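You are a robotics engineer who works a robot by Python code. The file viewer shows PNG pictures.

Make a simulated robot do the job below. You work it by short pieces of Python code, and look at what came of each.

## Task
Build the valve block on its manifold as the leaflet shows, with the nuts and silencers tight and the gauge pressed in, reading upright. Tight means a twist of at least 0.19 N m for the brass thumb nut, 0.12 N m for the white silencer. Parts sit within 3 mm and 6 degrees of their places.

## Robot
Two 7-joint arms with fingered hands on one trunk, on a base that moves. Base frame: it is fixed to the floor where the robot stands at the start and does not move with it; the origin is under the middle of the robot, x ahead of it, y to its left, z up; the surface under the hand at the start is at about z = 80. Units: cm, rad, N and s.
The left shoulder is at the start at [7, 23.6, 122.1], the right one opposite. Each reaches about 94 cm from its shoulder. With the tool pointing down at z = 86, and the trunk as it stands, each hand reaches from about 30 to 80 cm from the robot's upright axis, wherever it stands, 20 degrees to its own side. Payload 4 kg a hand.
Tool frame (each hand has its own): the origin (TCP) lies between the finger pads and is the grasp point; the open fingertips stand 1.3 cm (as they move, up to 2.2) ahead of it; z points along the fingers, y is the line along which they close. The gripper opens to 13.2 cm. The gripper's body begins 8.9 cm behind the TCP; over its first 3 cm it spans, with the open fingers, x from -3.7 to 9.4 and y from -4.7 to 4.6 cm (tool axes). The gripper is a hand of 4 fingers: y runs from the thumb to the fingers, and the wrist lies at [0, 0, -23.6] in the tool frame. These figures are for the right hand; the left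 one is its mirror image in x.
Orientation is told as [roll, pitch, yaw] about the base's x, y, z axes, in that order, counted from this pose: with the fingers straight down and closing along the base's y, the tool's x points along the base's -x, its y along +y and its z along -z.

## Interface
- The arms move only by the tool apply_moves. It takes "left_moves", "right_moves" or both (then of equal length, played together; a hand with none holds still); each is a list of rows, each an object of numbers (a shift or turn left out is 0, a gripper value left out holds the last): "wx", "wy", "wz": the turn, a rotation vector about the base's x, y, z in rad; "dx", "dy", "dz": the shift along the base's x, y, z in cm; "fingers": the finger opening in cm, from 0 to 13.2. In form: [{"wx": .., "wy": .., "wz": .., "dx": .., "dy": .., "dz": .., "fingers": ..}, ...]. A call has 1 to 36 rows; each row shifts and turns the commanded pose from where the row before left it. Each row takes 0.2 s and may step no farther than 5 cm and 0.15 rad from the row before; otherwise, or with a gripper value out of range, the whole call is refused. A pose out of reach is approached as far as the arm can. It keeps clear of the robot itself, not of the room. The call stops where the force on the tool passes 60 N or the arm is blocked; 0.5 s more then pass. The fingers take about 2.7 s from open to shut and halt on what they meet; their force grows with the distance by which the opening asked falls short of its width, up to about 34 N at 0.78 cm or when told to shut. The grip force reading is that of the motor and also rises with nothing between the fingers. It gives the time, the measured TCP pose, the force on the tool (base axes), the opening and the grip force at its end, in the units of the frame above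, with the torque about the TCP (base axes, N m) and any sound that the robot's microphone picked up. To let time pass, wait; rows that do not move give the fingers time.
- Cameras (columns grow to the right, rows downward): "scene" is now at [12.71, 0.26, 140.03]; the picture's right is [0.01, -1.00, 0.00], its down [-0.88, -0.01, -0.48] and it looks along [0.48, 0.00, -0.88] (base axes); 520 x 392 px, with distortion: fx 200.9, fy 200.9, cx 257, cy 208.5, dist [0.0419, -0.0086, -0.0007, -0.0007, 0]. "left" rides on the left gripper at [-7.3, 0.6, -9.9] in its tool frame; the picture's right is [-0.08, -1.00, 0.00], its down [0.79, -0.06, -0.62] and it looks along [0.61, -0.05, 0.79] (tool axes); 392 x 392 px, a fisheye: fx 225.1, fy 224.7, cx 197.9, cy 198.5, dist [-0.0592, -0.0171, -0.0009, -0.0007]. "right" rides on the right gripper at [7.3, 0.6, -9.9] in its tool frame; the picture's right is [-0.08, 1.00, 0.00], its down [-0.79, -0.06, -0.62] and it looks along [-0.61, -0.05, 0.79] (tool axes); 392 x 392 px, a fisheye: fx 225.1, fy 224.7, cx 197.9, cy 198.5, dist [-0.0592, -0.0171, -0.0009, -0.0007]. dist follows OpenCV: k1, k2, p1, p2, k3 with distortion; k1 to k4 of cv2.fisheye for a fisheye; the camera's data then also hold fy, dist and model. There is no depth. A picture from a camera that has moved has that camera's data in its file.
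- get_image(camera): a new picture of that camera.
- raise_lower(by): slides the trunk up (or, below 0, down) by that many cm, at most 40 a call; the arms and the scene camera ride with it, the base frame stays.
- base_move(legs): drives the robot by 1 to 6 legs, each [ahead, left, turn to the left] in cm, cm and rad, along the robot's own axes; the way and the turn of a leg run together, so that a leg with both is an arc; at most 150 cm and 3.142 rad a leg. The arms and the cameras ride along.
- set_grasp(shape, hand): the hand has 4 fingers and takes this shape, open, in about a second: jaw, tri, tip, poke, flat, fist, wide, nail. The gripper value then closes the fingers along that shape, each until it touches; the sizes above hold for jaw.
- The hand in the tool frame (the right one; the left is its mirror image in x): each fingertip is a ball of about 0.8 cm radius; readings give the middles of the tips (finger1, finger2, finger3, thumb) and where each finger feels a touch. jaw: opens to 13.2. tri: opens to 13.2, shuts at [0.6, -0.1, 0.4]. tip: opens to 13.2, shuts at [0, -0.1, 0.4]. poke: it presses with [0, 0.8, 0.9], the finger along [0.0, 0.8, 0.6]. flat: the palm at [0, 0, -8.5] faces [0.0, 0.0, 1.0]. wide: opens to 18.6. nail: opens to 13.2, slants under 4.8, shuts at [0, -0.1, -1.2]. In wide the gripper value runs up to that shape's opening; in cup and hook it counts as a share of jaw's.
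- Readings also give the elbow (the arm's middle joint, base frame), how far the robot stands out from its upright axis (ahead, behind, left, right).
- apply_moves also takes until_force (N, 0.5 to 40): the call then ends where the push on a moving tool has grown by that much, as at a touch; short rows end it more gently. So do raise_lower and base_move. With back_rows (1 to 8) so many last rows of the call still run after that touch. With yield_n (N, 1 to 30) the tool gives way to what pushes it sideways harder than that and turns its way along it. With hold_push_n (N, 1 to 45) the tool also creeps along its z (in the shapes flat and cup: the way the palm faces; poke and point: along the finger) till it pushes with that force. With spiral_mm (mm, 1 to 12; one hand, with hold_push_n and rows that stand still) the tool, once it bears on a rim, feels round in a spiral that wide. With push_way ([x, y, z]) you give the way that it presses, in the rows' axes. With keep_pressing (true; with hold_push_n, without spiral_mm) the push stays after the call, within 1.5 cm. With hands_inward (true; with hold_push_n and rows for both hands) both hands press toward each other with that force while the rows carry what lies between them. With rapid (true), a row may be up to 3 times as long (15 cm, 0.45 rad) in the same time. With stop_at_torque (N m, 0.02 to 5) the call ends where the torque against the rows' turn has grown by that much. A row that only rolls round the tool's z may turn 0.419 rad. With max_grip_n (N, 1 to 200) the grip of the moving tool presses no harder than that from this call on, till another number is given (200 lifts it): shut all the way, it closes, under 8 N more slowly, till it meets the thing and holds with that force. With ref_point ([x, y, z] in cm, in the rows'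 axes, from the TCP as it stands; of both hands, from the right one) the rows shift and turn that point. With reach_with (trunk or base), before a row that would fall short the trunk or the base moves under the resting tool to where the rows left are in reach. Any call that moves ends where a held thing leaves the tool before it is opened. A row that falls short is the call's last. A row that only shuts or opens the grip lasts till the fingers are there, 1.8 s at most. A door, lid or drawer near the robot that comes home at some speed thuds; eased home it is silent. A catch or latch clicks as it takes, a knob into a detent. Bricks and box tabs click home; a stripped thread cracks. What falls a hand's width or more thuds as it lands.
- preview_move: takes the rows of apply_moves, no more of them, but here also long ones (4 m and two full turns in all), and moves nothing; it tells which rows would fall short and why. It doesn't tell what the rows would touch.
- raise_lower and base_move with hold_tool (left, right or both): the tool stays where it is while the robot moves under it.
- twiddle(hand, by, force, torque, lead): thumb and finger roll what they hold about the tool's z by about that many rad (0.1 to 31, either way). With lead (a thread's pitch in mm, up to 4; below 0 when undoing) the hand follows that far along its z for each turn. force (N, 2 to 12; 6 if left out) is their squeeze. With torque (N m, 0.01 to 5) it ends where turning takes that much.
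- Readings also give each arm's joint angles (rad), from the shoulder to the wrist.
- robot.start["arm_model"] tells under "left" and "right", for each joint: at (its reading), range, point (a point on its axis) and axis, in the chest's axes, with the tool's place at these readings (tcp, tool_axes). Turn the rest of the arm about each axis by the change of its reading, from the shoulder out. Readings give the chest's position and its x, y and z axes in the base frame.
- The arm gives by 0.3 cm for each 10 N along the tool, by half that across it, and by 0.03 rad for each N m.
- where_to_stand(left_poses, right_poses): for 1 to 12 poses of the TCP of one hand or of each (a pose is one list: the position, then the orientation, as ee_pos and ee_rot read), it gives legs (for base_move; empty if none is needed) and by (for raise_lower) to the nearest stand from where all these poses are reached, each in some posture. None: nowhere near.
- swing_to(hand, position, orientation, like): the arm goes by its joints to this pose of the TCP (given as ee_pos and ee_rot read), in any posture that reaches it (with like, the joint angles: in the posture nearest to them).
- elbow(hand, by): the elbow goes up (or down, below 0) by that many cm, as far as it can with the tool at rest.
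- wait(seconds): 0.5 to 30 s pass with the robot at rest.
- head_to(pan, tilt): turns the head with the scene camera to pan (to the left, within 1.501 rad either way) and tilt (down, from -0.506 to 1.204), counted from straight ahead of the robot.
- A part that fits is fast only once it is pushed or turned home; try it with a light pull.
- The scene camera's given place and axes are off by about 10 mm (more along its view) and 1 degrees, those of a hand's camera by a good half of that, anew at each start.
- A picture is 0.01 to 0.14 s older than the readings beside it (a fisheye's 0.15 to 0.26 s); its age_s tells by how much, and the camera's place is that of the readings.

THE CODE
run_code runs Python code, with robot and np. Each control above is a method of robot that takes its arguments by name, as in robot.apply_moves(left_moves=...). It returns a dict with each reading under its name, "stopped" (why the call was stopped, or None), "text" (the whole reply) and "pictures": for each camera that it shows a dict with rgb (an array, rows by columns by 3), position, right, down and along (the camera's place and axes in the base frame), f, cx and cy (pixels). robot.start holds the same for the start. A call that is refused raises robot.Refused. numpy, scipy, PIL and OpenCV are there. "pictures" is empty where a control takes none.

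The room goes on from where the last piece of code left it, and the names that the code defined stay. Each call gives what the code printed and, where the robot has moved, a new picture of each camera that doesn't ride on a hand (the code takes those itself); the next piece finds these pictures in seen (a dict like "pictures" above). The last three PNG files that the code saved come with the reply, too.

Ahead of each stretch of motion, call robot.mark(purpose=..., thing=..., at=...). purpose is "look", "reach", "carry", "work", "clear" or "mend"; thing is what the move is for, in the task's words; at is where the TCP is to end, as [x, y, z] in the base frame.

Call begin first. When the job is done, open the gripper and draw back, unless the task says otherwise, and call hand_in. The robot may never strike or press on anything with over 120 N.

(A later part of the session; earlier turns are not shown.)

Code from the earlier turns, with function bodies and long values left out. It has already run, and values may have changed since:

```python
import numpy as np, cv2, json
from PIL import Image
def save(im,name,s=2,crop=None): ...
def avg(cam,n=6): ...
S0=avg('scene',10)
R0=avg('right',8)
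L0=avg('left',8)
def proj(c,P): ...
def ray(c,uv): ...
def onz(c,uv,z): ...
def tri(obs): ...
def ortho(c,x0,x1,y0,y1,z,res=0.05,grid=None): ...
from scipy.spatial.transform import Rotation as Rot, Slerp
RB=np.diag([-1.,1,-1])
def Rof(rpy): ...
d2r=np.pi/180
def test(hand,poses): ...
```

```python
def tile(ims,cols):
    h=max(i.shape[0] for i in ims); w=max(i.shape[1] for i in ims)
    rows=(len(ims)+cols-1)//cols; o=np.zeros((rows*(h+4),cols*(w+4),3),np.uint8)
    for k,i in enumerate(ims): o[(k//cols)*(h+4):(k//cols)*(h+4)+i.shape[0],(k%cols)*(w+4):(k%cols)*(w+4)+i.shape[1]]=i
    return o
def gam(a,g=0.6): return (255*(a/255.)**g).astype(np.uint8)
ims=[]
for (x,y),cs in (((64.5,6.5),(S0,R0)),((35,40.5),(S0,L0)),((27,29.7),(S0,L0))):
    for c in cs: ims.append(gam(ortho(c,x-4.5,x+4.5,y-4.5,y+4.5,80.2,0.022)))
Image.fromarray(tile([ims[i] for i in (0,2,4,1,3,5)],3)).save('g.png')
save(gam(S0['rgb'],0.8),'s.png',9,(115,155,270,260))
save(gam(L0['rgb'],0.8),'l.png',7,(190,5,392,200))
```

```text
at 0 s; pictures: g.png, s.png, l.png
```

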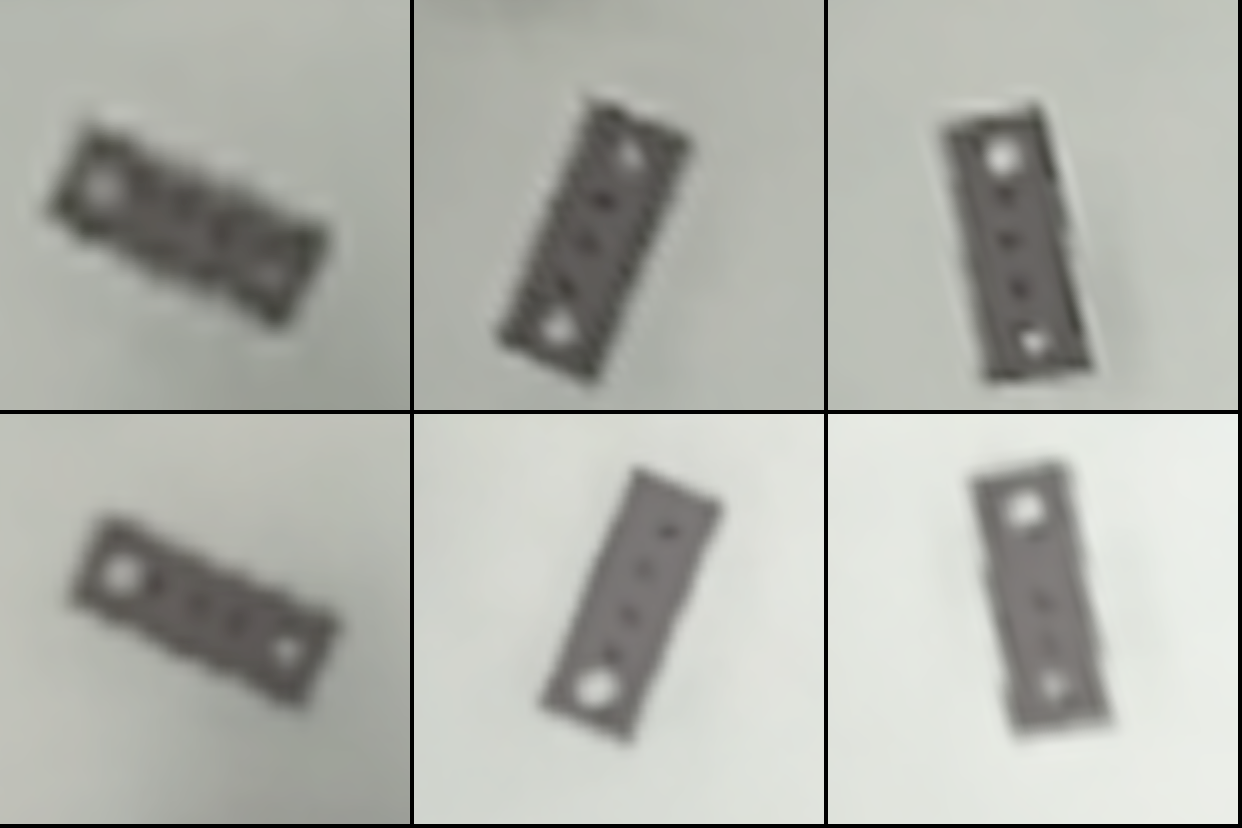

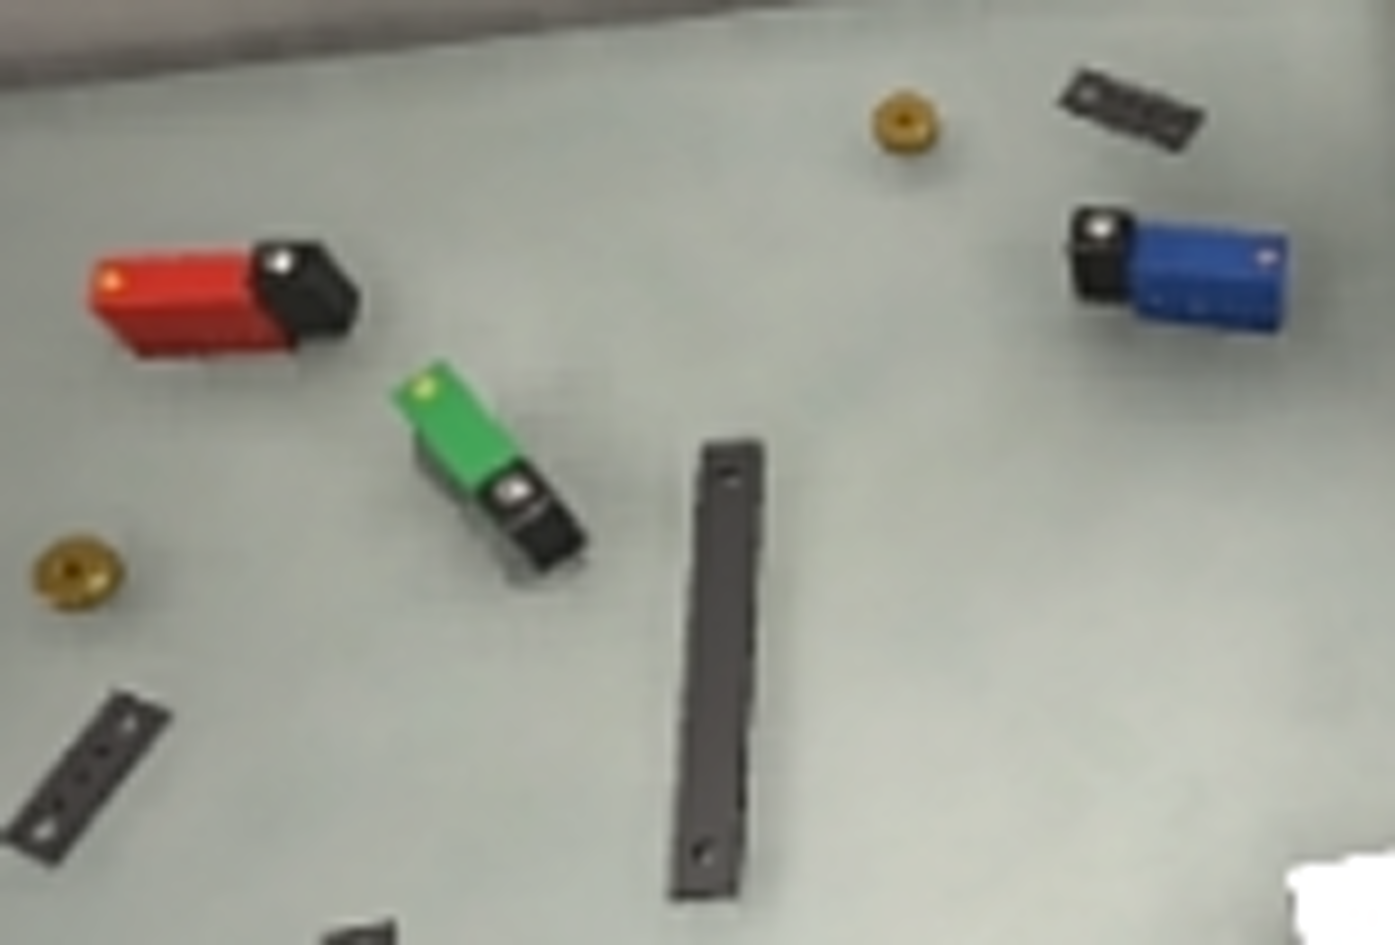

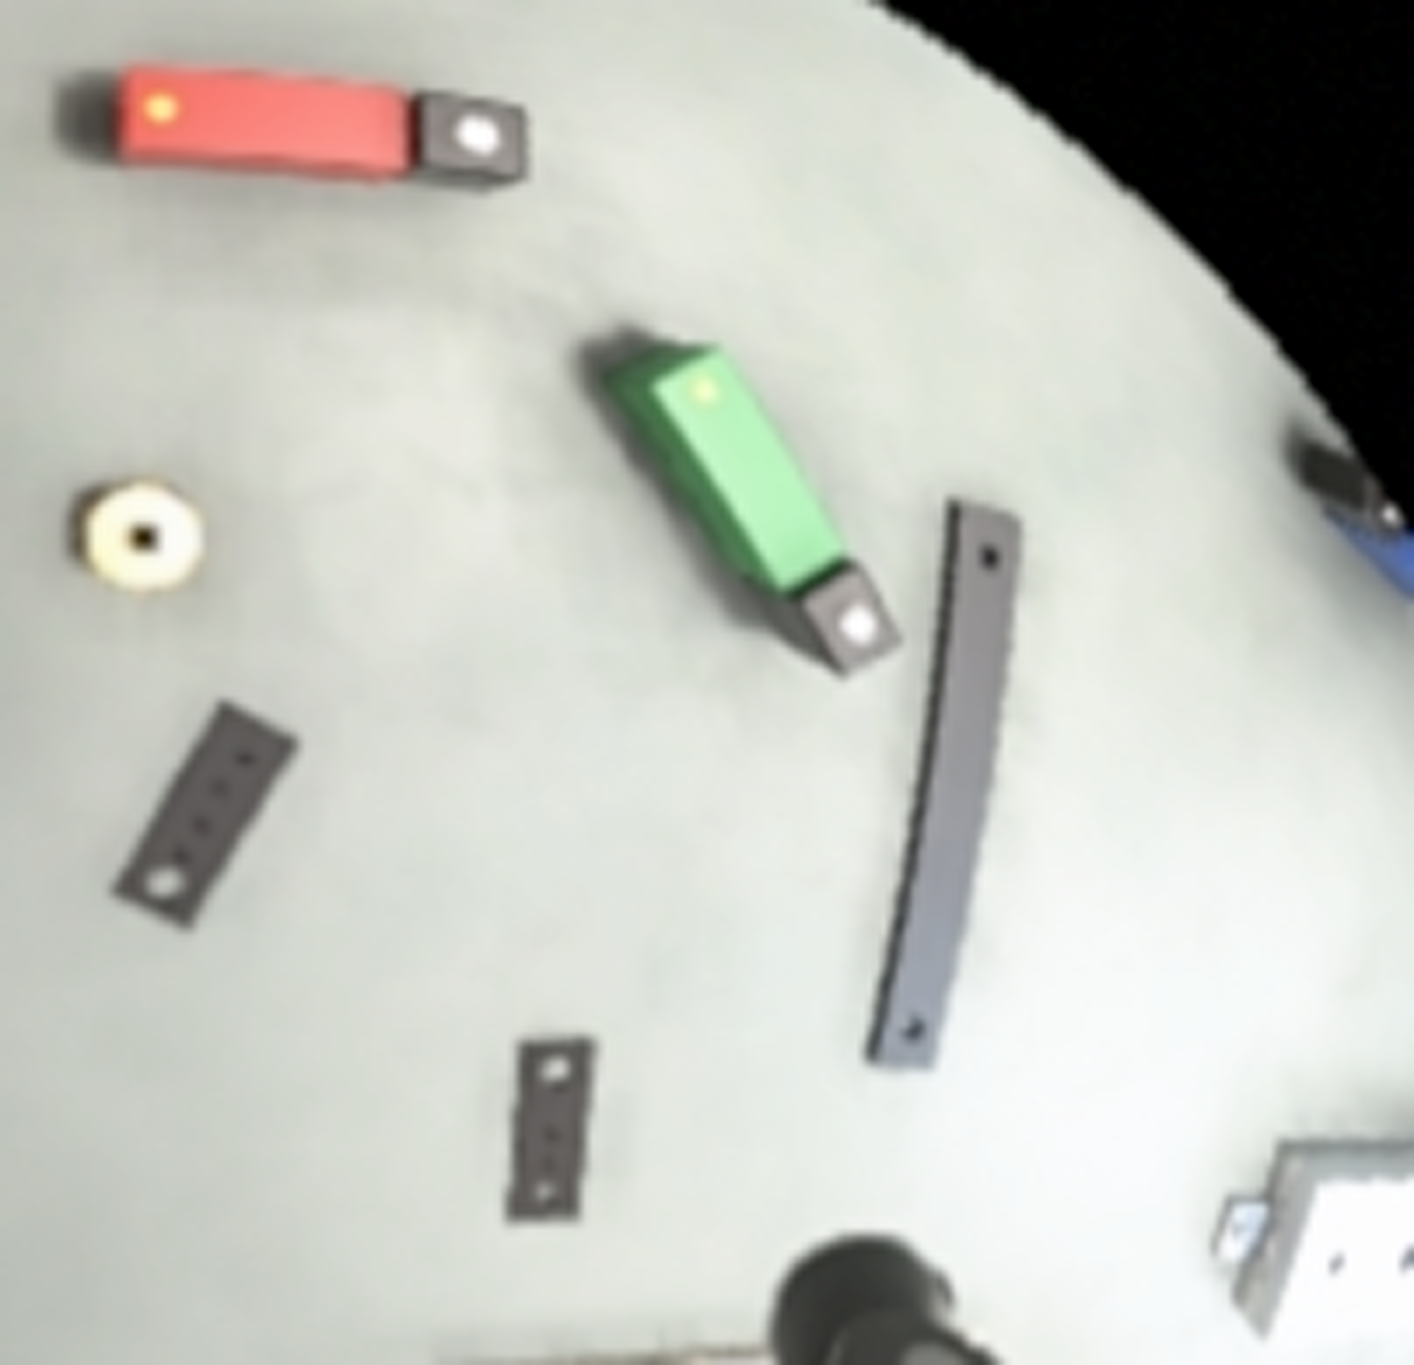

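```python
def P6(p): return [p[0],p[1],p[2],0,0,p[3]*d2r]
Lp=[(29,-17,84,9),(30.5,-24.5,84,9),(30,-21,90,99),(31,-28,90,9),(35,41,80.5,157),(27,29.5,80.5,8),(54,41,83,-85),(46,30,83,-133),(65,6.5,80.5,69),(63,16,80.5,0),(55,4,83,85),(42,43,80.5,0)]
Rp=[(27,-3,88,9),(48,-47,86,9),(28,-8,86,9),(32,-32,86,9),(48,-39,85,9)]
print(robot.where_to_stand(left_poses=[P6(p) for p in Lp])['text'])
print(robot.where_to_stand(left_poses=[P6(p) for p in Lp],right_poses=[P6(p) for p in Rp])['text'])
Lp2=[p for p in Lp if p[0]<60]
print(robot.where_to_stand(left_poses=[P6(p) for p in Lp2])['text'])
AM=robot.start['arm_model']
def fk(hand,q):
    m=AM[hand]; R=np.eye(3); t=np.zeros(3); pts=[]
    for i in range(7):
        a=np.array(m['axis'][i]); a/=np.linalg.norm(a); p=np.array(m['point'][i])
        pts.append(R@p+t)
        Ri=Rot.from_rotvec(a*(q[i]-m['at'][i])).as_matrix()
        t=t+R@(p-Ri@p); R=R@Ri
    return R@np.array(m['tcp'])+t, R@np.array(m['tool_axes']).T, np.array(pts)
for h in ('left','right'):
    p,R,pts=fk(h,np.zeros(7)); print(h,p.round(1),R.round(2),pts.round(1))
def pv(hand,ps,frm=None):
    cur=np.array(robot.start[hand+'_ee_pos']); yaw=0; rows=[]
    for p in ps:
        rows.append(dict(dx=p[0]-cur[0],dy=p[1]-cur[1],dz=p[2]-cur[2],wz=(p[3]-yaw)*d2r)); cur=np.array(p[:3],float); yaw=p[3]
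    return robot.preview_move(**{hand+'_moves':rows})
r=pv('left',[(27,29.5,86,8),(27,29.5,80.5,8),(27,29.5,92,8),(29,-17,92,9),(29,-17,84,9),(30,-21,84,9),(30.5,-24.5,84,9)]); print(r)
```

```text
legs: [[7.5, -15.0, 0.0]]
by: 0.0
legs: [[0.0, -7.5, 0.0], [0.0, 0.0, -0.262]]
by: 0.0
legs: [[0.0, -7.5, 0.0]]
by: 0.0
left [  6.9  23.5 -94.2] [[ 0.  1.  0.]
 [ 1. -0.  0.]
 [ 0.  0. -1.]] [[  6.6  16.    0.1]
 [  6.6  23.4   0.1]
 [  6.7  23.4 -10.3]
 [  9.9  23.4 -34.6]
 [  6.8  23.4 -62.7]
 [  6.8  23.5 -70.5]
 [  6.9  23.5 -76. ]]
right [  6.9 -23.6 -94.2] [[-0.  1.  0.]
 [ 1.  0.  0.]
 [ 0.  0. -1.]] [[  6.6 -16.4   0. ]
 [  6.6 -23.7   0. ]
 [  6.7 -23.7 -10.4]
 [  9.9 -23.7 -34.7]
 [  6.8 -23.7 -62.7]
 [  6.8 -23.6 -70.6]
 [  6.9 -23.6 -76.1]]
{'stopped': None, 'text': 'left hand would fall short: row 1, 2, 3, 4, 5, 6, 7 (row 1: joint 4 at its end (1 is at the shoulder); short by 10.5 cm and 0.052 rad; no clear posture reaches the last pose from here; it does with the base -7.1 cm ahead and -7.1 to the left; it does with the tool turned by [-0.209, 0.157, 0.0] rad about the base axes; with reach_with the robot looks for a place from which the rows are in reach)\nleft fingertips at the last pose, as now bent (base frame): [[31.6, -17.0, 83.6], [29.3, -17.4, 83.6], [27.0, -17.7, 83.6], [31.6, -32.2, 83.7]]', 'left hand would fall short': 'row 1, 2, 3, 4, 5, 6, 7 (row 1: joint 4 at its end (1 is at the shoulder); short by 10.5 cm and 0.052 rad; no clear posture reaches the last pose from here; it does with the base -7.1 cm ahead and -7.1 to the left; it does with the tool turned by [-0.209, 0.157, 0.0] rad about the base axes; with reach_with the robot looks for a place from which the rows are in reach)', 'left fingertips at the last pose, as now bent (base frame)': [[31.6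, -17.0, 83.6], [29.3, -17.4, 83.6], [27.0, -17.7, 83.6], [31.6, -32.2, 83.7]], 'pictures': {}}
at 0 s; pictures: scene
```

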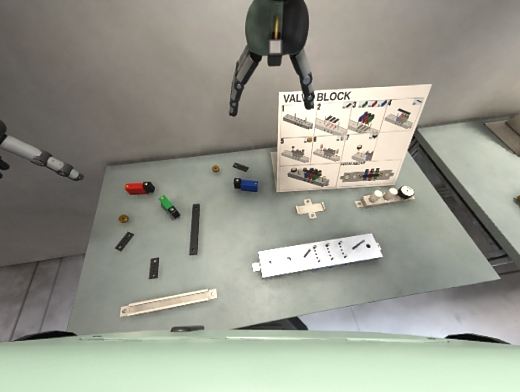

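```python
def rel(p,st):
    bx,by,h,tz=st; c,s=np.cos(h*d2r),np.sin(h*d2r); x,y=p[0]-bx,p[1]-by
    return (c*x+s*y,-s*x+c*y,p[2]-tz,p[3]-h)
def mkrows(hand,ps):
    cur=np.array(robot.start[hand+'_ee_pos']); yaw=0; rows=[]
    for p in ps:
        rows.append(dict(dx=p[0]-cur[0],dy=p[1]-cur[1],dz=p[2]-cur[2],wz=(p[3]-yaw)*d2r)); cur=np.array(p[:3],float); yaw=p[3]
    return rows
pathA=[(27,29.5,88,8),(27,29.5,80,8),(27,29.5,92,8),(30.5,-24.5,94,9),(30.5,-24.5,83,9),(30.5,-24.5,94,9),(35,41,90,157),(35,41,80,157),(35,41,92,157),(30,-21,94,9),(30,-21,83,9)]
pathB=[(65,6.5,92,69),(65,6.5,80,69),(65,6.5,92,69),(29.5,-17,94,9),(29.5,-17,83,9),(29.5,-17,94,9),(54,41,92,-85),(54,41,83,-85),(54,41,94,-85),(31,-27.5,96,9),(31,-27.5,89,9)]
for st in [(0,-7.5,-15,12),(-6,-8,-10,8),(-3,-12,0,8),(-4,-12,-10,8),(-4,-10,-20,10),(-6,-14,-10,6),(-8,-12,-15,6)]:
    print(st)
    for path in (pathA,pathB):
        l=mkrows('left',[rel(p,st) for p in path]); rr=mkrows('right',[rel((40,-48,100,0),st)]*len(path))
        r=robot.preview_move(left_moves=l,right_moves=rr)
        print('   ',[t[:230] for t in r['text'].split('\n') if 'fingertips' not in t])
```

```text
(0, -7.5, -15, 12)
    ['left hand would fall short: row 4, 5, 6, 7, 10 (row 4: joint 4 at its end (1 is at the shoulder); short by 53.7 cm and 0.017 rad; another posture of the arm reaches the last pose; with reach_with the robot looks for a place from w']
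    ['left hand would fall short: row 1, 2, 3, 4, 5, 6, 7, 8, 9, 10, 11 (row 1: joint 1, 2 at its end (1 is at the shoulder); short by 4.0 cm and 0.157 rad; the last pose is in reach with the trunk moved by -5.0 cm; with reach_with the ']
(-6, -8, -10, 8)
    ['left hand would fall short: row 4, 5, 6, 7, 10, 11 (row 4: joint 1, 4 at its end (1 is at the shoulder); short by 45.5 cm and 0.017 rad; another posture of the arm reaches the last pose; with reach_with the robot looks for a place']
    ['left hand would fall short: row 1, 2, 3, 4, 5, 6, 7, 8, 9, 10, 11 (row 1: joint 1, 2 at its end (1 is at the shoulder); short by 9.7 cm and 0.332 rad; another posture of the arm reaches the last pose; with reach_with the robot loo']
(-3, -12, 0, 8)
    ['left hand would fall short: row 4, 5, 6, 7, 10, 11 (row 4: joint 1, 4 at its end (1 is at the shoulder); short by 40.7 cm and 0.017 rad; another posture of the arm reaches the last pose; with reach_with the robot looks for a place']
    ['left hand would fall short: row 1, 2, 3, 4, 5, 6, 7, 8, 9, 10, 11 (row 1: joint 1, 2 at its end (1 is at the shoulder); short by 14.2 cm and 0.384 rad; another posture of the arm reaches the last pose; with reach_with the robot lo']
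(-4, -12, -10, 8)
    ['left hand would fall short: row 4, 5 (row 4: joint 4 at its end (1 is at the shoulder); short by 46.7 cm and 0.017 rad; another posture of the arm reaches the last pose; with reach_with the robot looks for a place from which the r']
    ['left hand would fall short: row 1, 2, 3, 4, 5, 6, 7, 8, 9, 10, 11 (row 1: joint 1, 2 at its end (1 is at the shoulder); short by 6.1 cm and 0.227 rad; another posture of the arm reaches the last pose; with reach_with the robot loo']
(-4, -10, -20, 10)
    ['left hand would fall short: row 4, 5, 6, 7, 10 (row 4: joint 4 at its end (1 is at the shoulder); short by 49.8 cm and 0.017 rad; another posture of the arm reaches the last pose; with reach_with the robot looks for a place from w']
    ['left hand would fall short: row 1, 2, 3, 4, 5, 6, 7, 8, 9, 10, 11 (row 1: joint 1, 2 at its end (1 is at the shoulder); short by 0.4 cm and 0.017 rad; another posture of the arm reaches the last pose; with reach_with the robot loo']
(-6, -14, -10, 6)
    ['left hand would fall short: row 4, 5, 6, 7 (row 4: joint 4, 5 at its end (1 is at the shoulder); short by 41.9 cm and 0.017 rad; another posture of the arm reaches the last pose; with reach_with the robot looks for a place from wh']
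    ['left hand would fall short: row 1, 2, 3, 4, 5, 6, 7, 8, 9, 10, 11 (row 1: joint 1, 2 at its end (1 is at the shoulder); short by 5.8 cm and 0.227 rad; another posture of the arm reaches the last pose; with reach_with the robot loo']
(-8, -12, -15, 6)
    ['left hand would fall short: row 4 (row 4: joint 4 at its end (1 is at the shoulder); short by 43.0 cm and 0.017 rad; another posture of the arm reaches the last pose; with reach_with the robot looks for a place from which the rows']
    ['left hand would fall short: row 1, 2, 3, 4, 5, 6, 7, 8, 9, 10, 11 (row 1: joint 1, 2 at its end (1 is at the shoulder); short by 4.2 cm and 0.175 rad; another posture of the arm reaches the last pose; with reach_with the robot loo']
at 0 s; pictures: scene
```

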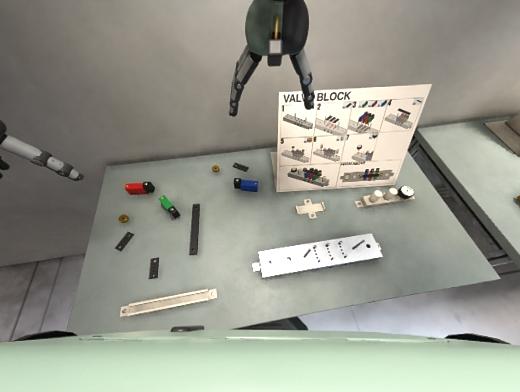

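```python
from scipy.optimize import least_squares, brentq
def axes0(hand):
    m=AM[hand]; R=np.eye(3); out=[]
    for i in range(7):
        a=np.array(m['axis'][i]); a/=np.linalg.norm(a); out.append(R@a)
        R=R@Rot.from_rotvec(a*(0-m['at'][i])).as_matrix()
    return np.array(out)
for h in ('left','right'): print(h,axes0(h).round(2).tolist())
RNG=np.array(AM['left']['range'])
def ikall(hand,p,R,n=72):
    # p,R in chest frame; returns list of (q, elbow)
    A=np.round(axes0(hand)); sg=1 if hand=='left' else -1
    S=np.array([6.65,23.4 if sg>0 else -23.7,0.05]); E0=np.array([3.2,0,-34.7]); F0=np.array([-3.1,0,-35.85])
    Rt0=np.round(fk(hand,np.zeros(7))[1]); W=p-23.7*R[:,2]; d=np.linalg.norm(W-S)
    wv=lambda q: E0+Rot.from_rotvec(A[3]*q).apply(F0)
    try: q4=brentq(lambda q:np.linalg.norm(wv(q))-d,0.2,3.0)
    except: return []
    u=(W-S)/d; v=wv(q4)/d; ax=np.cross(v,u); Ra=Rot.from_rotvec(ax/np.linalg.norm(ax)*np.arccos(v@u))
    Rs=Rot.from_rotvec(np.outer(np.arange(n)*2*np.pi/n,u))*Ra
    def eul(Rm,a):
        idx=[int(np.argmax(abs(x))) for x in a]; s=np.array([x[i] for x,i in zip(a,idx)])
        e=Rm.as_euler(''.join('XYZ'[i] for i in idx))
        e2=np.stack([e[:,0]+np.pi,np.pi-e[:,1] if idx[0]!=idx[2] else -e[:,1],e[:,2]+np.pi],1)
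        return [((x*s+np.pi)%(2*np.pi)-np.pi) for x in (e,e2)]
    Rw=(Rs*Rot.from_rotvec(A[3]*q4)).inv()*Rot.from_matrix(R@Rt0.T)
    out=[]; El=S+Rs.apply(E0)
    for a in eul(Rs,A[:3]):
        for b in eul(Rw,A[4:]):
            Q=np.concatenate([a,np.full((n,1),q4),b],1)
            for q,e in zip(Q,El):
                mg=np.minimum(q-RNG[:,0],RNG[:,1]-q).min()
                if mg>0: out.append((q,e,mg))
    return out
def iks(hand,p,st):
    r=rel(p,st); return ikall(hand,np.array(r[:3])-np.array([0.36,0.3,121.95]),Rof([0,0,r[3]*d2r]))
for st in [(-4,-12,-10,8),(-6,-12,-15,8)]:
  print(st)
  for p in [(27,29.5,80,8),(27,29.5,92,8),(30.5,-24.5,83,9),(30.5,-24.5,83,-171),(30.5,-24.5,94,9),(35,41,80,157),(35,41,80,-23),(65,6.5,80,69),(65,6.5,80,-111),(54,41,83,-85),(54,41,83,95),(46,30,83,-133),(55,4,83,85),(30,-21,90,99),(30,-21,90,-81)]:
    s=[x for x in iks('left',p,st) if x[0][1]<1.57]
    if not s: print(p,None); continue
    b=max(s,key=lambda x:x[2]); ez=[x[1][2] for x in s]
    print(p,len(s),b[0].round(2),b[1].round(0),round(b[2],2),'elbow z range',np.round([min(ez),max(ez)]))
```

```text
left [[0.0, -1.0, -0.0], [1.0, -0.0, 0.0], [-0.0, -0.0, 1.0], [-0.0, -1.0, -0.0], [1.0, -0.0, 0.0], [-0.0, -1.0, -0.0], [-0.0, -0.0, 1.0]]
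right [[0.0, -1.0, -0.0], [-1.0, 0.0, -0.0], [0.0, 0.0, -1.0], [0.0, -1.0, -0.0], [-1.0, -0.0, -0.0], [0.0, -1.0, -0.0], [0.0, 0.0, -1.0]]
(-4, -12, -10, 8)
(27, 29.5, 80, 8) 30 [ 1.41 -0.15  2.31  2.18  0.99 -0.55 -1.61] [40. 21. -8.] 0.25 elbow z range [-34.   7.]
(27, 29.5, 92, 8) 24 [ 2.78  0.77  2.33  2.41 -0.19 -0.08 -2.28] [17. 49. 21.] 0.11 elbow z range [-8. 22.]
(30.5, -24.5, 83, 9) 22 [ 1.46  0.1  -2.11  1.84 -1.06 -0.25 -1.11] [41. 24. -6.] 0.4 elbow z range [-34.   8.]
(30.5, -24.5, 83, -171) 22 [ 1.46  0.1  -2.11  1.84 -1.06 -0.25  2.03] [41. 24. -6.] 0.4 elbow z range [-34.   8.]
(30.5, -24.5, 94, 9) 16 [ 1.84  0.07 -2.13  1.99 -0.98  0.04 -0.95] [41. 23.  8.] 0.44 elbow z range [-6. 20.]
(35, 41, 80, 157) 36 [ 1.35  0.09  2.14  1.78  1.07 -0.32  1.07] [40. 29. -9.] 0.39 elbow z range [-34.   7.]
(35, 41, 80, -23) 35 [ 1.35  0.09  2.14  1.78  1.07 -0.32 -2.07] [40. 29. -9.] 0.39 elbow z range [-34.   7.]
(65, 6.5, 80, 69) 37 [ 1.38  0.61 -2.04  1.08 -0.99  0.12 -1.22] [36. 41. -7.] 0.48 elbow z range [-27.  -2.]
(65, 6.5, 80, -111) 37 [ 1.38  0.61 -2.04  1.08 -0.99  0.12  1.92] [36. 41. -7.] 0.48 elbow z range [-27.  -2.]
(54, 41, 83, -85) 38 [ 1.4   1.3  -2.03  1.25 -0.96  0.14  1.84] [18. 56. -3.] 0.5 elbow z range [-28.   1.]
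(54, 41, 83, 95) 38 [ 1.4   1.3  -2.03  1.25 -0.96  0.14 -1.31] [18. 56. -3.] 0.5 elbow z range [-28.   3.]
(46, 30, 83, -133) 31 [ 1.15  1.46 -1.75  1.77 -0.99 -0.16  1.26] [13. 58. -3.] 0.48 elbow z range [-34.   7.]
(55, 4, 83, 85) 20 [ 1.49  0.79 -2.09  1.6  -1.   -0.07 -0.68] [33. 46. -4.] 0.47 elbow z range [-32.   3.]
(30, -21, 90, 99) 17 [ 1.72  0.16 -2.16  2.05 -1.   -0.12  0.58] [41. 26.  3.] 0.41 elbow z range [-10.  18.]
(30, -21, 90, -81) 17 [ 1.72  0.16 -2.16  2.05 -1.   -0.12 -2.57] [41. 26.  3.] 0.41 elbow z range [-10.  18.]
(-6, -12, -15, 8)
(27, 29.5, 80, 8) 39 [ 1.36 -0.08  2.28  2.16  1.04 -0.57 -1.6 ] [40. 23. -9.] 0.28 elbow z range [-34.   9.]
(27, 29.5, 92, 8) 23 [ 2.82  0.77  2.21  2.38 -0.14 -0.05 -2.29] [16. 49. 21.] 0.13 elbow z range [-9. 22.]
(30.5, -24.5, 83, 9) 21 [ 1.5   0.19 -2.15  1.86 -1.02 -0.23 -1.1 ] [41. 27. -4.] 0.42 elbow z range [-34.   8.]
(30.5, -24.5, 83, -171) 22 [ 1.5   0.19 -2.15  1.86 -1.02 -0.23  2.04] [41. 27. -4.] 0.42 elbow z range [-34.   8.]
(30.5, -24.5, 94, 9) 17 [ 1.82  0.19 -2.14  2.02 -1.    0.01 -0.96] [41. 27.  7.] 0.43 elbow z range [-7. 21.]
(35, 41, 80, 157) 43 [ 1.36  0.2   2.16  1.75  1.07 -0.3   1.06] [39. 33. -9.] 0.4 elbow z range [-34.   9.]
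(35, 41, 80, -23) 42 [ 1.36  0.2   2.16  1.75  1.07 -0.3  -2.08] [39. 33. -9.] 0.4 elbow z range [-34.   9.]
(65, 6.5, 80, 69) 46 [ 1.36  0.71 -1.99  1.08 -1.    0.11 -1.24] [34. 44. -7.] 0.47 elbow z range [-27.  -2.]
(65, 6.5, 80, -111) 47 [ 1.36  0.71 -1.99  1.08 -1.    0.11  1.9 ] [34. 44. -7.] 0.47 elbow z range [-27.  -2.]
(54, 41, 83, -85) 37 [ 1.25  1.39 -1.87  1.22 -0.97  0.15  1.8 ] [15. 57. -4.] 0.49 elbow z range [-28.  -0.]
(54, 41, 83, 95) 39 [ 1.25  1.39 -1.87  1.22 -0.97  0.15 -1.34] [15. 57. -4.] 0.49 elbow z range [-28.   2.]
(46, 30, 83, -133) 32 [ 1.42  1.54 -2.06  1.75 -0.94 -0.11  1.26] [10. 58. -2.] 0.51 elbow z range [-33.   8.]
(55, 4, 83, 85) 21 [ 1.45  0.91 -2.04  1.6  -1.01 -0.09 -0.71] [30. 49. -4.] 0.45 elbow z range [-32.   3.]
(30, -21, 90, 99) 15 [ 1.7   0.29 -2.16  2.08 -1.03 -0.15  0.56] [41. 31.  3.] 0.41 elbow z range [-11.  16.]
(30, -21, 90, -81) 15 [ 1.7   0.29 -2.16  2.08 -1.03 -0.15 -2.58] [41. 31.  3.] 0.41 elbow z range [-11.  16.]
at 0 s; pictures: none, as the robot has not moved
```

```python
A0={h:np.round(axes0(h)) for h in ('left','right')}
Z0={h:fk(h,np.zeros(7)) for h in ('left','right')}
def fkj(hand,q):
    A=A0[hand]; p0,R0_,P0=Z0[hand]; R=np.eye(3); t=np.zeros(3); pts=[]; axs=[]
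    for i in range(7):
        a=A[i]; p=P0[i]; pts.append(R@p+t); axs.append(R@a)
        K=np.array([[0,-a[2],a[1]],[a[2],0,-a[0]],[-a[1],a[0],0]]); Ri=np.eye(3)+np.sin(q[i])*K+(1-np.cos(q[i]))*K@K
        t=t+R@(p-Ri@p); R=R@Ri
    return R@p0+t,R@R0_,np.array(pts),np.array(axs)
def ik(hand,p,R,q0,it=60,w=0.15):
    q=np.array(q0,float); mid=RNG.mean(1); hr=(RNG[:,1]-RNG[:,0])/2
    for k in range(it):
        pp,RR,pts,axs=fkj(hand,q)
        e=np.r_[(p-pp)/30,Rot.from_matrix(R@RR.T).as_rotvec()]
        J=np.r_[np.cross(axs,pp-pts).T/30,axs.T]
        Jp=J.T@np.linalg.inv(J@J.T+1e-3*np.eye(6))
        g=-w*((q-mid)/hr)**5*(k<it-8)
        dq=Jp@e+(np.eye(7)-Jp@J)@g; dq*=min(1,0.4/(abs(dq).max()+1e-9))
        q=np.clip(q+dq,RNG[:,0],RNG[:,1])
    pp,RR,pts,axs=fkj(hand,q)
    err=np.linalg.norm(p-pp)+30*np.linalg.norm(Rot.from_matrix(R@RR.T).as_rotvec())
    return q,err,pts[3],np.minimum(q-RNG[:,0],RNG[:,1]-q).min()
def iks(hand,p,st,q0):
    r=rel(p,st); return ik(hand,np.array(r[:3])-np.array([0.36,0.3,121.95]),Rof([0,0,r[3]*d2r]),q0)
TP=[(27,29.5,80,8),(27,29.5,90,8),(30.5,-24.5,83,9),(30.5,-24.5,94,9),(35,41,80,157),(35,41,80,-23),(65,6.5,80,69),(54,41,83,-85),(46,30,83,-133),(55,4,83,85),(30,-21,90,99),(30,-21,90,-81)]
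for st in [(-4,-12,-10,8),(-6,-12,-15,0),(-10,-10,-15,0)]:
  print(st)
  for p in TP:
    out=[]
    for q0 in ([1.8,0.6,-1.9,1.6,-1,0.3,0],[0,2.1,0.2,2,-1.3,0.5,-1]):
        q,err,e,mg=iks('left',p,st,q0); out.append('%s e%.1f el%s m%.2f'%(q.round(1),err,e.round(0),mg))
    print(p,*out,sep=' | ')
```

```text
(-4, -12, -10, 8)
(27, 29.5, 80, 8) | [ 0.8  1.7 -1.6  2.1 -0.8 -0.3 -2.5] e0.0 el[ 6. 58.  1.] m0.36 | [ 0.1  1.7 -1.   2.2 -0.7 -0.3 -2.5] e0.0 el[ 8. 58.  3.] m0.36
(27, 29.5, 90, 8) | [ 0.9  1.9 -1.4  2.3 -1.1 -0.2 -2.4] e0.0 el[ 1. 57.  5.] m0.17 | [ 0.3  2.  -1.   2.4 -0.8 -0.2 -2.4] e0.0 el[ 6. 56. 11.] m0.16
(30.5, -24.5, 83, 9) | [ 1.5 -0.  -2.   1.7 -1.2 -0.2 -1. ] e0.0 el[41. 19. -5.] m0.29 | [-1.2  2.6  1.   2.1 -0.9 -0.2 -0.8] e48.8 el[35. 40. 11.] m0.00
(30.5, -24.5, 94, 9) | [ 1.8 -0.  -1.9  1.9 -1.1  0.1 -0.9] e0.0 el[40. 19.  7.] m0.34 | [-1.2  2.6  1.2  2.1 -1.1  0.  -0.8] e37.9 el[35. 40. 12.] m0.00
(35, 41, 80, 157) | [ 0.9  1.6 -1.6  1.7 -0.9 -0.1 -0.2] e0.0 el[ 7. 58. -0.] m0.59 | [ 0.2  1.7 -1.   1.7 -0.8 -0.  -0.1] e0.0 el[ 8. 58.  1.] m0.66
(35, 41, 80, -23) | [ 0.6  1.6 -1.3  1.7 -0.8 -0.  -3. ] e8.8 el[ 8. 58.  0.] m0.00 | [-0.9  2.1 -0.5  1.8 -0.1  0.1 -2.9] e0.0 el[22. 54.  9.] m0.10
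(65, 6.5, 80, 69) | [ 1.3  0.4 -1.8  0.8 -1.2  0.1 -1.4] e0.0 el[38. 35. -8.] m0.30 | [-1.2  2.6  0.5  1.2 -0.5  0.4 -0.7] e30.8 el[35. 41. 10.] m0.00
(54, 41, 83, -85) | [ 1.3  1.2 -1.6  1.  -1.2  0.1  1.7] e0.0 el[22. 54. -5.] m0.28 | [-1.2  2.6 -0.7  1.2  0.7  0.5 -3. ] e21.7 el[33. 44.  9.] m0.00
(46, 30, 83, -133) | [ 1.2  1.3 -1.6  1.7 -1.2 -0.1  1.3] e0.0 el[17. 56. -4.] m0.30 | [-1.   2.1  0.1  1.7 -0.6  0.1  1.6] e0.0 el[25. 52.  7.] m0.12
(55, 4, 83, 85) | [ 1.4  0.7 -1.9  1.5 -1.2 -0.1 -0.7] e0.0 el[35. 43. -5.] m0.28 | [-1.2  2.6  0.5  1.6 -0.6  0.2 -0.4] e16.3 el[35. 41. 10.] m0.00
(30, -21, 90, 99) | [ 1.7  0.  -2.   2.  -1.1 -0.   0.7] e0.0 el[41. 21.  3.] m0.32 | [-1.2  2.6  1.1  2.2 -1.  -0.1  0.8] e36.8 el[35. 40. 11.] m0.00
(30, -21, 90, -81) | [ 1.3  0.1 -1.6  2.  -1.5 -0.3  3. ] e26.0 el[40. 24. -8.] m0.00 | [-1.2  2.6  1.1  2.2 -1.  -0.1 -2.4] e36.7 el[35. 40. 11.] m0.00
(-6, -12, -15, 0)
(27, 29.5, 80, 8) | [ 0.8  1.9 -1.5  2.3 -0.9 -0.2 -2.4] e0.0 el[-0. 57.  6.] m0.22 | [ 0.3  2.  -1.1  2.3 -0.7 -0.2 -2.4] e0.0 el[ 5. 56. 11.] m0.21
(27, 29.5, 90, 8) | [ 0.7  2.2 -1.1  2.4 -1.   0.  -2.3] e0.0 el[-3. 54. 14.] m0.08 | [ 0.6  2.2 -1.1  2.4 -0.9  0.1 -2.3] e0.0 el[-2. 53. 16.] m0.08
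(30.5, -24.5, 83, 9) | [ 1.7  0.1 -2.   1.9 -1.1  0.  -0.9] e0.0 el[41. 23.  4.] m0.33 | [-1.2  2.6  1.1  2.1 -1.  -0.  -0.8] e34.7 el[35. 40. 11.] m0.00
(30.5, -24.5, 94, 9) | [ 2.   0.1 -1.9  2.  -1.1  0.3 -0.8] e0.0 el[38. 24. 14.] m0.36 | [-1.2  2.6  1.3  2.1 -1.2  0.2 -0.8] e26.2 el[35. 40. 12.] m0.00
(35, 41, 80, 157) | [ 0.9  1.8 -1.5  1.8 -1.   0.  -0.1] e0.0 el[ 2. 58.  4.] m0.45 | [ 0.4  1.9 -1.1  1.8 -0.8  0.1 -0.1] e0.0 el[ 5. 57.  8.] m0.66
(35, 41, 80, -23) | [-0.2  2.1 -0.9  1.9 -0.4  0.2 -3. ] e0.5 el[12. 55. 14.] m0.00 | [-0.6  2.3 -0.8  1.9 -0.   0.2 -2.8] e0.0 el[19. 52. 16.] m0.15
(65, 6.5, 80, 69) | [ 1.5  0.6 -1.9  1.  -1.2  0.2 -1.3] e0.0 el[37. 41. -2.] m0.23 | [-1.2  2.6  0.4  1.2 -0.7  0.5 -0.8] e14.7 el[35. 41. 10.] m0.00
(54, 41, 83, -85) | [ 1.5  1.3 -1.7  1.1 -1.3  0.1  1.7] e0.0 el[18. 56. -1.] m0.13 | [-1.2  2.6 -0.9  1.3  0.8  0.5 -3. ] e8.8 el[33. 44.  9.] m0.00
(46, 30, 83, -133) | [ 1.3  1.5 -1.6  1.7 -1.3 -0.1  1.3] e0.0 el[12. 58. -1.] m0.12 | [-0.6  1.9 -0.   1.8 -0.9  0.2  1.5] e0.0 el[16. 56.  9.] m0.57
(55, 4, 83, 85) | [ 1.7  0.8 -2.   1.6 -1.3  0.  -0.6] e0.0 el[33. 47.  1.] m0.22 | [-1.1  2.5  0.6  1.7 -0.8  0.3 -0.4] e0.0 el[34. 42. 10.] m0.02
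(30, -21, 90, 99) | [ 1.9  0.2 -2.   2.1 -1.1  0.1  0.8] e0.0 el[40. 26. 11.] m0.35 | [-1.2  2.6  1.2  2.2 -1.2  0.1  0.8] e23.7 el[35. 40. 12.] m0.00
(30, -21, 90, -81) | [ 1.6  0.2 -1.6  2.1 -1.5 -0.   3. ] e28.6 el[41. 28. -0.] m0.00 | [-1.2  2.6  1.2  2.2 -1.2  0.1 -2.4] e23.6 el[35. 40. 12.] m0.00
(-10, -10, -15, 0)
(27, 29.5, 80, 8) | [ 0.9  1.8 -1.5  2.2 -1.1 -0.2 -2.4] e0.0 el[ 3. 58.  3.] m0.28 | [ 0.2  1.9 -0.9  2.2 -0.8 -0.1 -2.3] e0.0 el[ 7. 57.  9.] m0.26
(27, 29.5, 90, 8) | [ 0.6  2.  -0.9  2.4 -1.1  0.1 -2.2] e0.0 el[ 1. 56. 12.] m0.14 | [ 0.4  2.1 -0.8  2.4 -0.9  0.1 -2.2] e0.0 el[ 3. 54. 16.] m0.13
(30.5, -24.5, 83, 9) | [ 1.7  0.1 -2.   1.8 -1.1  0.1 -1. ] e0.0 el[41. 22.  4.] m0.32 | [-1.2  2.6  1.1  2.  -1.   0.  -0.9] e36.3 el[35. 40. 11.] m0.00
(30.5, -24.5, 94, 9) | [ 2.   0.1 -1.9  1.9 -1.1  0.3 -0.9] e0.0 el[39. 23. 14.] m0.35 | [-1.2  2.6  1.3  2.  -1.2  0.2 -0.9] e28.4 el[35. 40. 12.] m0.00
(35, 41, 80, 157) | [ 1.   1.7 -1.5  1.8 -1.1  0.  -0.1] e0.0 el[ 5. 58.  2.] m0.35 | [ 0.2  1.8 -0.9  1.8 -0.9  0.1 -0. ] e0.0 el[ 7. 58.  7.] m0.57
(35, 41, 80, -23) | [ 0.3  1.8 -0.9  1.8 -0.9  0.1 -3. ] e5.3 el[ 7. 58.  6.] m0.00 | [-0.6  2.2 -0.7  1.8 -0.2  0.3 -2.8] e0.0 el[20. 52. 15.] m0.19
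(65, 6.5, 80, 69) | [ 1.5  0.4 -2.   0.6 -1.2  0.4 -1.4] e0.0 el[40. 33. -4.] m0.23 | [-1.2  2.6  0.4  1.1 -0.6  0.7 -0.8] e23.5 el[35. 41. 10.] m0.00
(54, 41, 83, -85) | [ 1.5  1.2 -1.8  0.9 -1.3  0.2  1.7] e0.0 el[23. 54. -1.] m0.13 | [-1.2  2.6 -0.8  1.2  0.7  0.6 -3. ] e8.5 el[33. 44.  9.] m0.00
(46, 30, 83, -133) | [ 1.5  1.4 -1.7  1.6 -1.3 -0.   1.3] e0.0 el[16. 57. -1.] m0.12 | [-0.8  2.1  0.1  1.7 -0.8  0.3  1.6] e0.0 el[21. 54. 10.] m0.39
(55, 4, 83, 85) | [ 1.6  0.7 -2.   1.4 -1.2  0.1 -0.7] e0.0 el[35. 43.  1.] m0.22 | [-1.2  2.6  0.6  1.5 -0.8  0.4 -0.4] e5.3 el[35. 41. 10.] m0.00
(30, -21, 90, 99) | [ 1.9  0.1 -2.   2.  -1.1  0.2  0.6] e0.0 el[40. 26. 11.] m0.34 | [-1.2  2.6  1.2  2.1 -1.2  0.1  0.7] e25.4 el[35. 40. 12.] m0.00
(30, -21, 90, -81) | [ 1.6  0.2 -1.6  1.9 -1.5 -0.1  3. ] e24.7 el[41. 28. -0.] m0.00 | [-1.2  2.6  1.2  2.  -1.2  0.1 -2.5] e25.3 el[35. 40. 12.] m0.00
at 0 s; pictures: none, as the robot has not moved
```

```python
st=(-6,-12,-6,0)
for p in TP[:5]+TP[6:11]+[(27,29.5,90,188),(31,-27.5,98,9),(31,-27.5,89,9),(63,16,80,69),(42,43,80,120),(39.5,20,80,4),(30.5,-24.5,83,189)]:
    q,err,e,mg=iks('left',p,st,[1.5,0.8,-1.8,1.6,-1,0.1,0]); r=rel(p,st)
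    print(p,'%s e%.1f el%s m%.2f'%(q.round(1),err,e.round(0),mg),robot.where_to_stand(left_poses=[P6(r)])['text'].replace('\n',' '))
for p in Rp+[(40,-45,96,9),(27,-3,96,9)]:
    q,err,e,mg=iks('right',p,st,[1.5,0.8,-1.8,1.6,-1,0.1,0]); r=rel(p,st)
    print(p,'%s e%.1f el%s m%.2f'%(q.round(1),err,e.round(0),mg),robot.where_to_stand(right_poses=[P6(r)])['text'].replace('\n',' '))
print(tri([(S0,(279,92)),(R0,(184,259))]), tri([(S0,(432,84)),(R0,(8,256))]), tri([(S0,(276.5,192)),(R0,(176,97))]))
```

```text
(27, 29.5, 80, 8) [ 1.   1.7 -1.5  2.2 -1.2 -0.2 -2.4] e0.0 el[ 6. 58.  1.] m0.28 legs: [] by: 0.0
(27, 29.5, 90, 8) [ 0.7  1.8 -0.9  2.4 -1.3  0.  -2.3] e0.0 el[ 4. 58.  7.] m0.14 legs: [] by: 0.0
(30.5, -24.5, 83, 9) [ 1.7 -0.1 -2.   1.8 -1.1  0.1 -1. ] e0.0 el[41. 17.  4.] m0.30 legs: [] by: 0.0
(30.5, -24.5, 94, 9) [ 2.  -0.1 -1.9  1.9 -1.1  0.3 -0.9] e0.0 el[38. 18. 14.] m0.33 legs: [] by: 0.0
(35, 41, 80, 157) [ 1.1  1.6 -1.4  1.8 -1.2 -0.1 -0.2] e0.0 el[ 9. 58. -0.] m0.26 legs: [] by: 0.0
(65, 6.5, 80, 69) [ 1.5  0.3 -2.   0.6 -1.2  0.3 -1.4] e0.0 el[41. 30. -3.] m0.22 legs: [[7.5, 0.0, 0.0]] by: 0.0
(54, 41, 83, -85) [ 1.5  1.  -1.8  0.9 -1.3  0.2  1.7] e0.0 el[27. 52. -1.] m0.14 legs: [[7.5, 0.0, 0.0]] by: 0.0
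(46, 30, 83, -133) [ 1.6  1.2 -1.8  1.6 -1.3 -0.   1.3] e0.0 el[21. 55. -1.] m0.14 legs: [] by: 0.0
(55, 4, 83, 85) [ 1.7  0.6 -2.   1.4 -1.2  0.1 -0.7] e0.0 el[38. 39.  1.] m0.24 legs: [] by: 0.0
(30, -21, 90, 99) [ 1.9 -0.  -1.9  2.  -1.1  0.2  0.6] e0.0 el[40. 20. 11.] m0.36 legs: [] by: 0.0
(27, 29.5, 90, 188) [ 0.5  1.9 -0.8  2.4 -1.3  0.   0.9] e0.0 el[ 5. 57.  8.] m0.14 legs: [] by: 0.0
(31, -27.5, 98, 9) [ 2.1 -0.1 -1.9  1.8 -1.1  0.4 -0.9] e0.0 el[36. 16. 17.] m0.27 legs: [] by: 0.0
(31, -27.5, 89, 9) [ 1.9 -0.2 -1.9  1.7 -1.1  0.2 -1. ] e0.0 el[39. 15.  9.] m0.24 legs: [] by: 0.0
(63, 16, 80, 69) [ 1.5  0.5 -1.9  0.8 -1.2  0.2 -1.5] e0.0 el[38. 38. -3.] m0.22 legs: [[7.5, 0.0, 0.0]] by: 0.0
(42, 43, 80, 120) [ 1.3  1.4 -1.6  1.4 -1.3 -0.  -0.9] e0.0 el[15. 57. -2.] m0.20 legs: [] by: 0.0
(39.5, 20, 80, 4) [ 1.5  1.2 -1.8  2.  -1.3 -0.2 -2.2] e0.0 el[22. 55. -2.] m0.20 legs: [] by: 0.0
(30.5, -24.5, 83, 189) [ 1.7 -0.1 -1.9  1.8 -1.2  0.   2.1] e0.0 el[41. 17.  3.] m0.28 legs: [] by: 0.0
(27, -3, 88, 9) [ 1.9 -0.2 -1.9  1.9 -1.1  0.2  1.8] e0.0 el[ 39. -13.   9.] m0.18 legs: [] by: 0.0
(48, -47, 86, 9) [ 1.7  0.7 -2.   1.5 -1.3  0.1  0.5] e0.0 el[ 34. -45.   3.] m0.20 legs: [] by: 0.0
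(28, -8, 86, 9) [ 1.8 -0.1 -1.9  2.  -1.1  0.1  1.8] e0.0 el[ 40. -17.   7.] m0.31 legs: [] by: 0.0
(32, -32, 86, 9) [ 1.8  0.6 -2.   2.2 -1.2 -0.   1.3] e0.0 el[ 36. -42.   5.] m0.25 legs: [] by: 0.0
(48, -39, 85, 9) [ 1.7  0.6 -2.   1.6 -1.2  0.1  0.7] e0.0 el[ 37. -40.   3.] m0.23 legs: [] by: 0.0
(40, -45, 96, 9) [ 2.1  0.9 -2.1  1.9 -1.3  0.3  0.8] e0.0 el[ 29. -48.  11.] m0.13 legs: [] by: 0.0
(27, -3, 96, 9) [ 2.1 -0.2 -1.8  1.9 -1.1  0.4  1.9] e0.0 el[ 36. -14.  16.] m0.22 legs: [] by: 0.0
(array([ 72.10750987,  -5.87791143, 103.86355669]), [array([-0.5,  0.2]), array([-1. ,  0.4])]) (array([ 73.46914995, -50.03653753, 105.17424133]), [array([ 0.5, -0.9]), array([ 0.1, -0.8])]) (array([53.93495783, -6.76673679, 78.08870278]), [array([-0.1,  0. ]), array([-0.2,  0. ])])
at 0 s; pictures: scene
```

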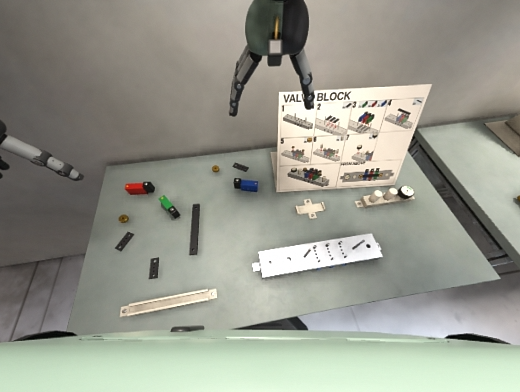

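```python
for st in [(-3.5,-12,-8,0),(-3,-13,-5,0),(-2,-14,-3,0)]:
    bad=[]
    for p in [(27,29.5,80,8),(27,29.5,87,8),(30.5,-24.5,83,9),(30.5,-24.5,96,9),(65,6.5,80,69),(54,41,83,-85),(31,-27.5,98,9),(31,-27.5,89,9),(63,16,80,69),(30.5,-24.5,83,189)]:
        t=robot.where_to_stand(left_poses=[P6(rel(p,st))])
        if t['legs'] or t['by']: bad.append((p,t['legs'],t['by']))
    for p in Rp+[(27,-3,96,9),(27,-3,85,9),(28,-8,85,9)]:
        t=robot.where_to_stand(right_poses=[P6(rel(p,st))])
        if t['legs'] or t['by']: bad.append(('R',p,t['legs'],t['by']))
    print(st,bad)
```

```text
(-3.5, -12, -8, 0) [((65, 6.5, 80, 69), [[7.5, 0.0, 0.0]], 0.0), ((54, 41, 83, -85), [], -10.0), ((63, 16, 80, 69), [[7.5, 0.0, 0.0]], 0.0)]
(-3, -13, -5, 0) [((65, 6.5, 80, 69), [[7.5, 0.0, 0.0]], 0.0), ((54, 41, 83, -85), [[0.0, 7.5, 0.0]], 0.0), ((63, 16, 80, 69), [[7.5, 0.0, 0.0]], 0.0)]
(-2, -14, -3, 0) [((65, 6.5, 80, 69), [[7.5, 0.0, 0.0]], 0.0), ((54, 41, 83, -85), [[7.5, 0.0, 0.0]], 0.0), ((63, 16, 80, 69), [[7.5, 0.0, 0.0]], 0.0)]
at 0 s; pictures: scene
```

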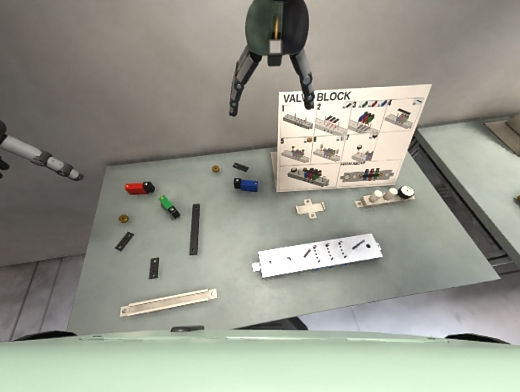

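```python
ST=dict(robot.start)
def upd(r,show=True,h=None):
    global ST
    for k,v in r.items():
        if k not in('pictures','text'): ST[k]=v
    if show:
        hs=[h] if h else ['left','right']
        print('t',r.get('t'),'stopped:',r.get('stopped'))
        for x in hs:
            print(' ',x,ST[x+'_ee_pos'],np.round(np.array(ST[x+'_ee_rot'])/d2r,2),'F',ST[x+'_wrist_force'],'T',ST[x+'_ft_torque'],'op',ST[x+'_opening'],'gf',ST[x+'_gripper_force'],'q',np.round(ST[x+'_joint angles'],2))
        ex=[k for k in r if k not in robot.start]
        for k in ex: print('  *',k,r[k])
    return r
for c,h in ((R0,'right'),(L0,'left')):
    c['tcp']=np.array(robot.start[h+'_ee_pos']); c['Rt']=Rof(robot.start[h+'_ee_rot']); c['cam']=h; c['tips']=np.array(robot.start[h+'_fingertips'])
S0['cam']='scene'
PIC={'S0':S0,'R0':R0,'L0':L0}
def snap(cam,name,n=4):
    c=avg(cam,n); c['cam']=cam
    if cam!='scene':
        c['tcp']=np.array(ST[cam+'_ee_pos']); c['Rt']=Rof(ST[cam+'_ee_rot']); c['tips']=np.array(ST[cam+'_fingertips'])
    PIC[name]=c; return c
robot.mark(purpose='reach',thing='gasket',at=[27,29.5,87])
r=upd(robot.base_move(legs=[[-2.65,-12.2,-0.14]])); print(r['text'])
r=upd(robot.set_grasp(shape='nail',hand='left'),h='left'); print(r['left_fingertips'])
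S1=snap('scene','S1',6); R1=snap('right','R1'); L1=snap('left','L1')
save(S1,'s.png',2); save(R1,'r.png',2); save(L1,'l.png',2)
```

```text
t 1.9 stopped: None
  left [41.96, 26.06, 106.46] [-0.17  0.06 -7.96] F [-0.1, -0.5, 0.8] T [0.0, -0.02, 0.01] op 13.18 gf 0.1 q [-0.08  2.15  0.17  2.07 -1.32  0.54 -2.5 ]
  right [47.76, -21.25, 114.53] [-0.11  0.11 -7.96] F [-0.1, 0.3, -0.1] T [0.0, 0.0, -0.03] op 13.17 gf 0.1 q [ 2.29  0.14 -1.9   1.46 -1.46  0.73  1.24]
t: 1.9
left_ee_pos: [41.96, 26.06, 106.46]
left_ee_rot: [-0.003, 0.001, -0.139]
left_wrist_force: [-0.1, -0.5, 0.8]
left_ft_torque: [0.0, -0.02, 0.01]
left_opening: 13.18
left_gripper_force: 0.1
left_shape: jaw
left_fingertips: [[-2.23, 7.43, 0.51], [-0.01, 7.47, 0.5], [2.27, 7.35, 0.46], [0.0, -7.62, 0.35]]
left_joint angles: [-0.075, 2.155, 0.166, 2.073, -1.323, 0.538, -2.496]
left_elbow: [15.27, 37.93, 141.43]
right_ee_pos: [47.76, -21.25, 114.53]
right_ee_rot: [-0.002, 0.002, -0.139]
right_wrist_force: [-0.1, 0.3, -0.1]
right_ft_torque: [0.0, 0.0, -0.03]
right_opening: 13.17
right_gripper_force: 0.1
right_shape: jaw
right_fingertips: [[2.33, 7.45, 0.45], [0.0, 7.44, 0.51], [-2.29, 7.38, 0.51], [-0.05, -7.52, 0.39]]
right_joint angles: [2.292, 0.141, -1.895, 1.464, -1.461, 0.728, 1.244]
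right_elbow: [26.3, -41.91, 144.24]
trunk travel left (down, up): [-70.0, 24.0]
robot x, y, heading: [-3.06, -12.45, -0.138]
stands out: [57.4, 28.8, 60.8, 32.6]
chest position: [-3.18, -11.93, 122.17]
chest axes: [[0.9903, -0.1392, -0.0028], [0.1392, 0.9903, -0.0011], [0.0029, 0.0007, 1.0]]
head pan, tilt: [0.005, 1.063]
t 2.8 stopped: None
  left [42.03, 26.17, 106.54] [-0.17  0.06 -7.96] F [0.6, 0.3, 0.3] T [-0.02, 0.01, -0.01] op 13.19 gf 0.1 q [-0.08  2.15  0.17  2.08 -1.32  0.54 -2.49]
[[-2.18, 10.0, -1.02], [-0.01, 7.47, 0.5], [2.28, 10.02, -0.96], [0.0, -7.62, 0.35]]
at 3 s; pictures: scene, s.png, r.png, l.png
```

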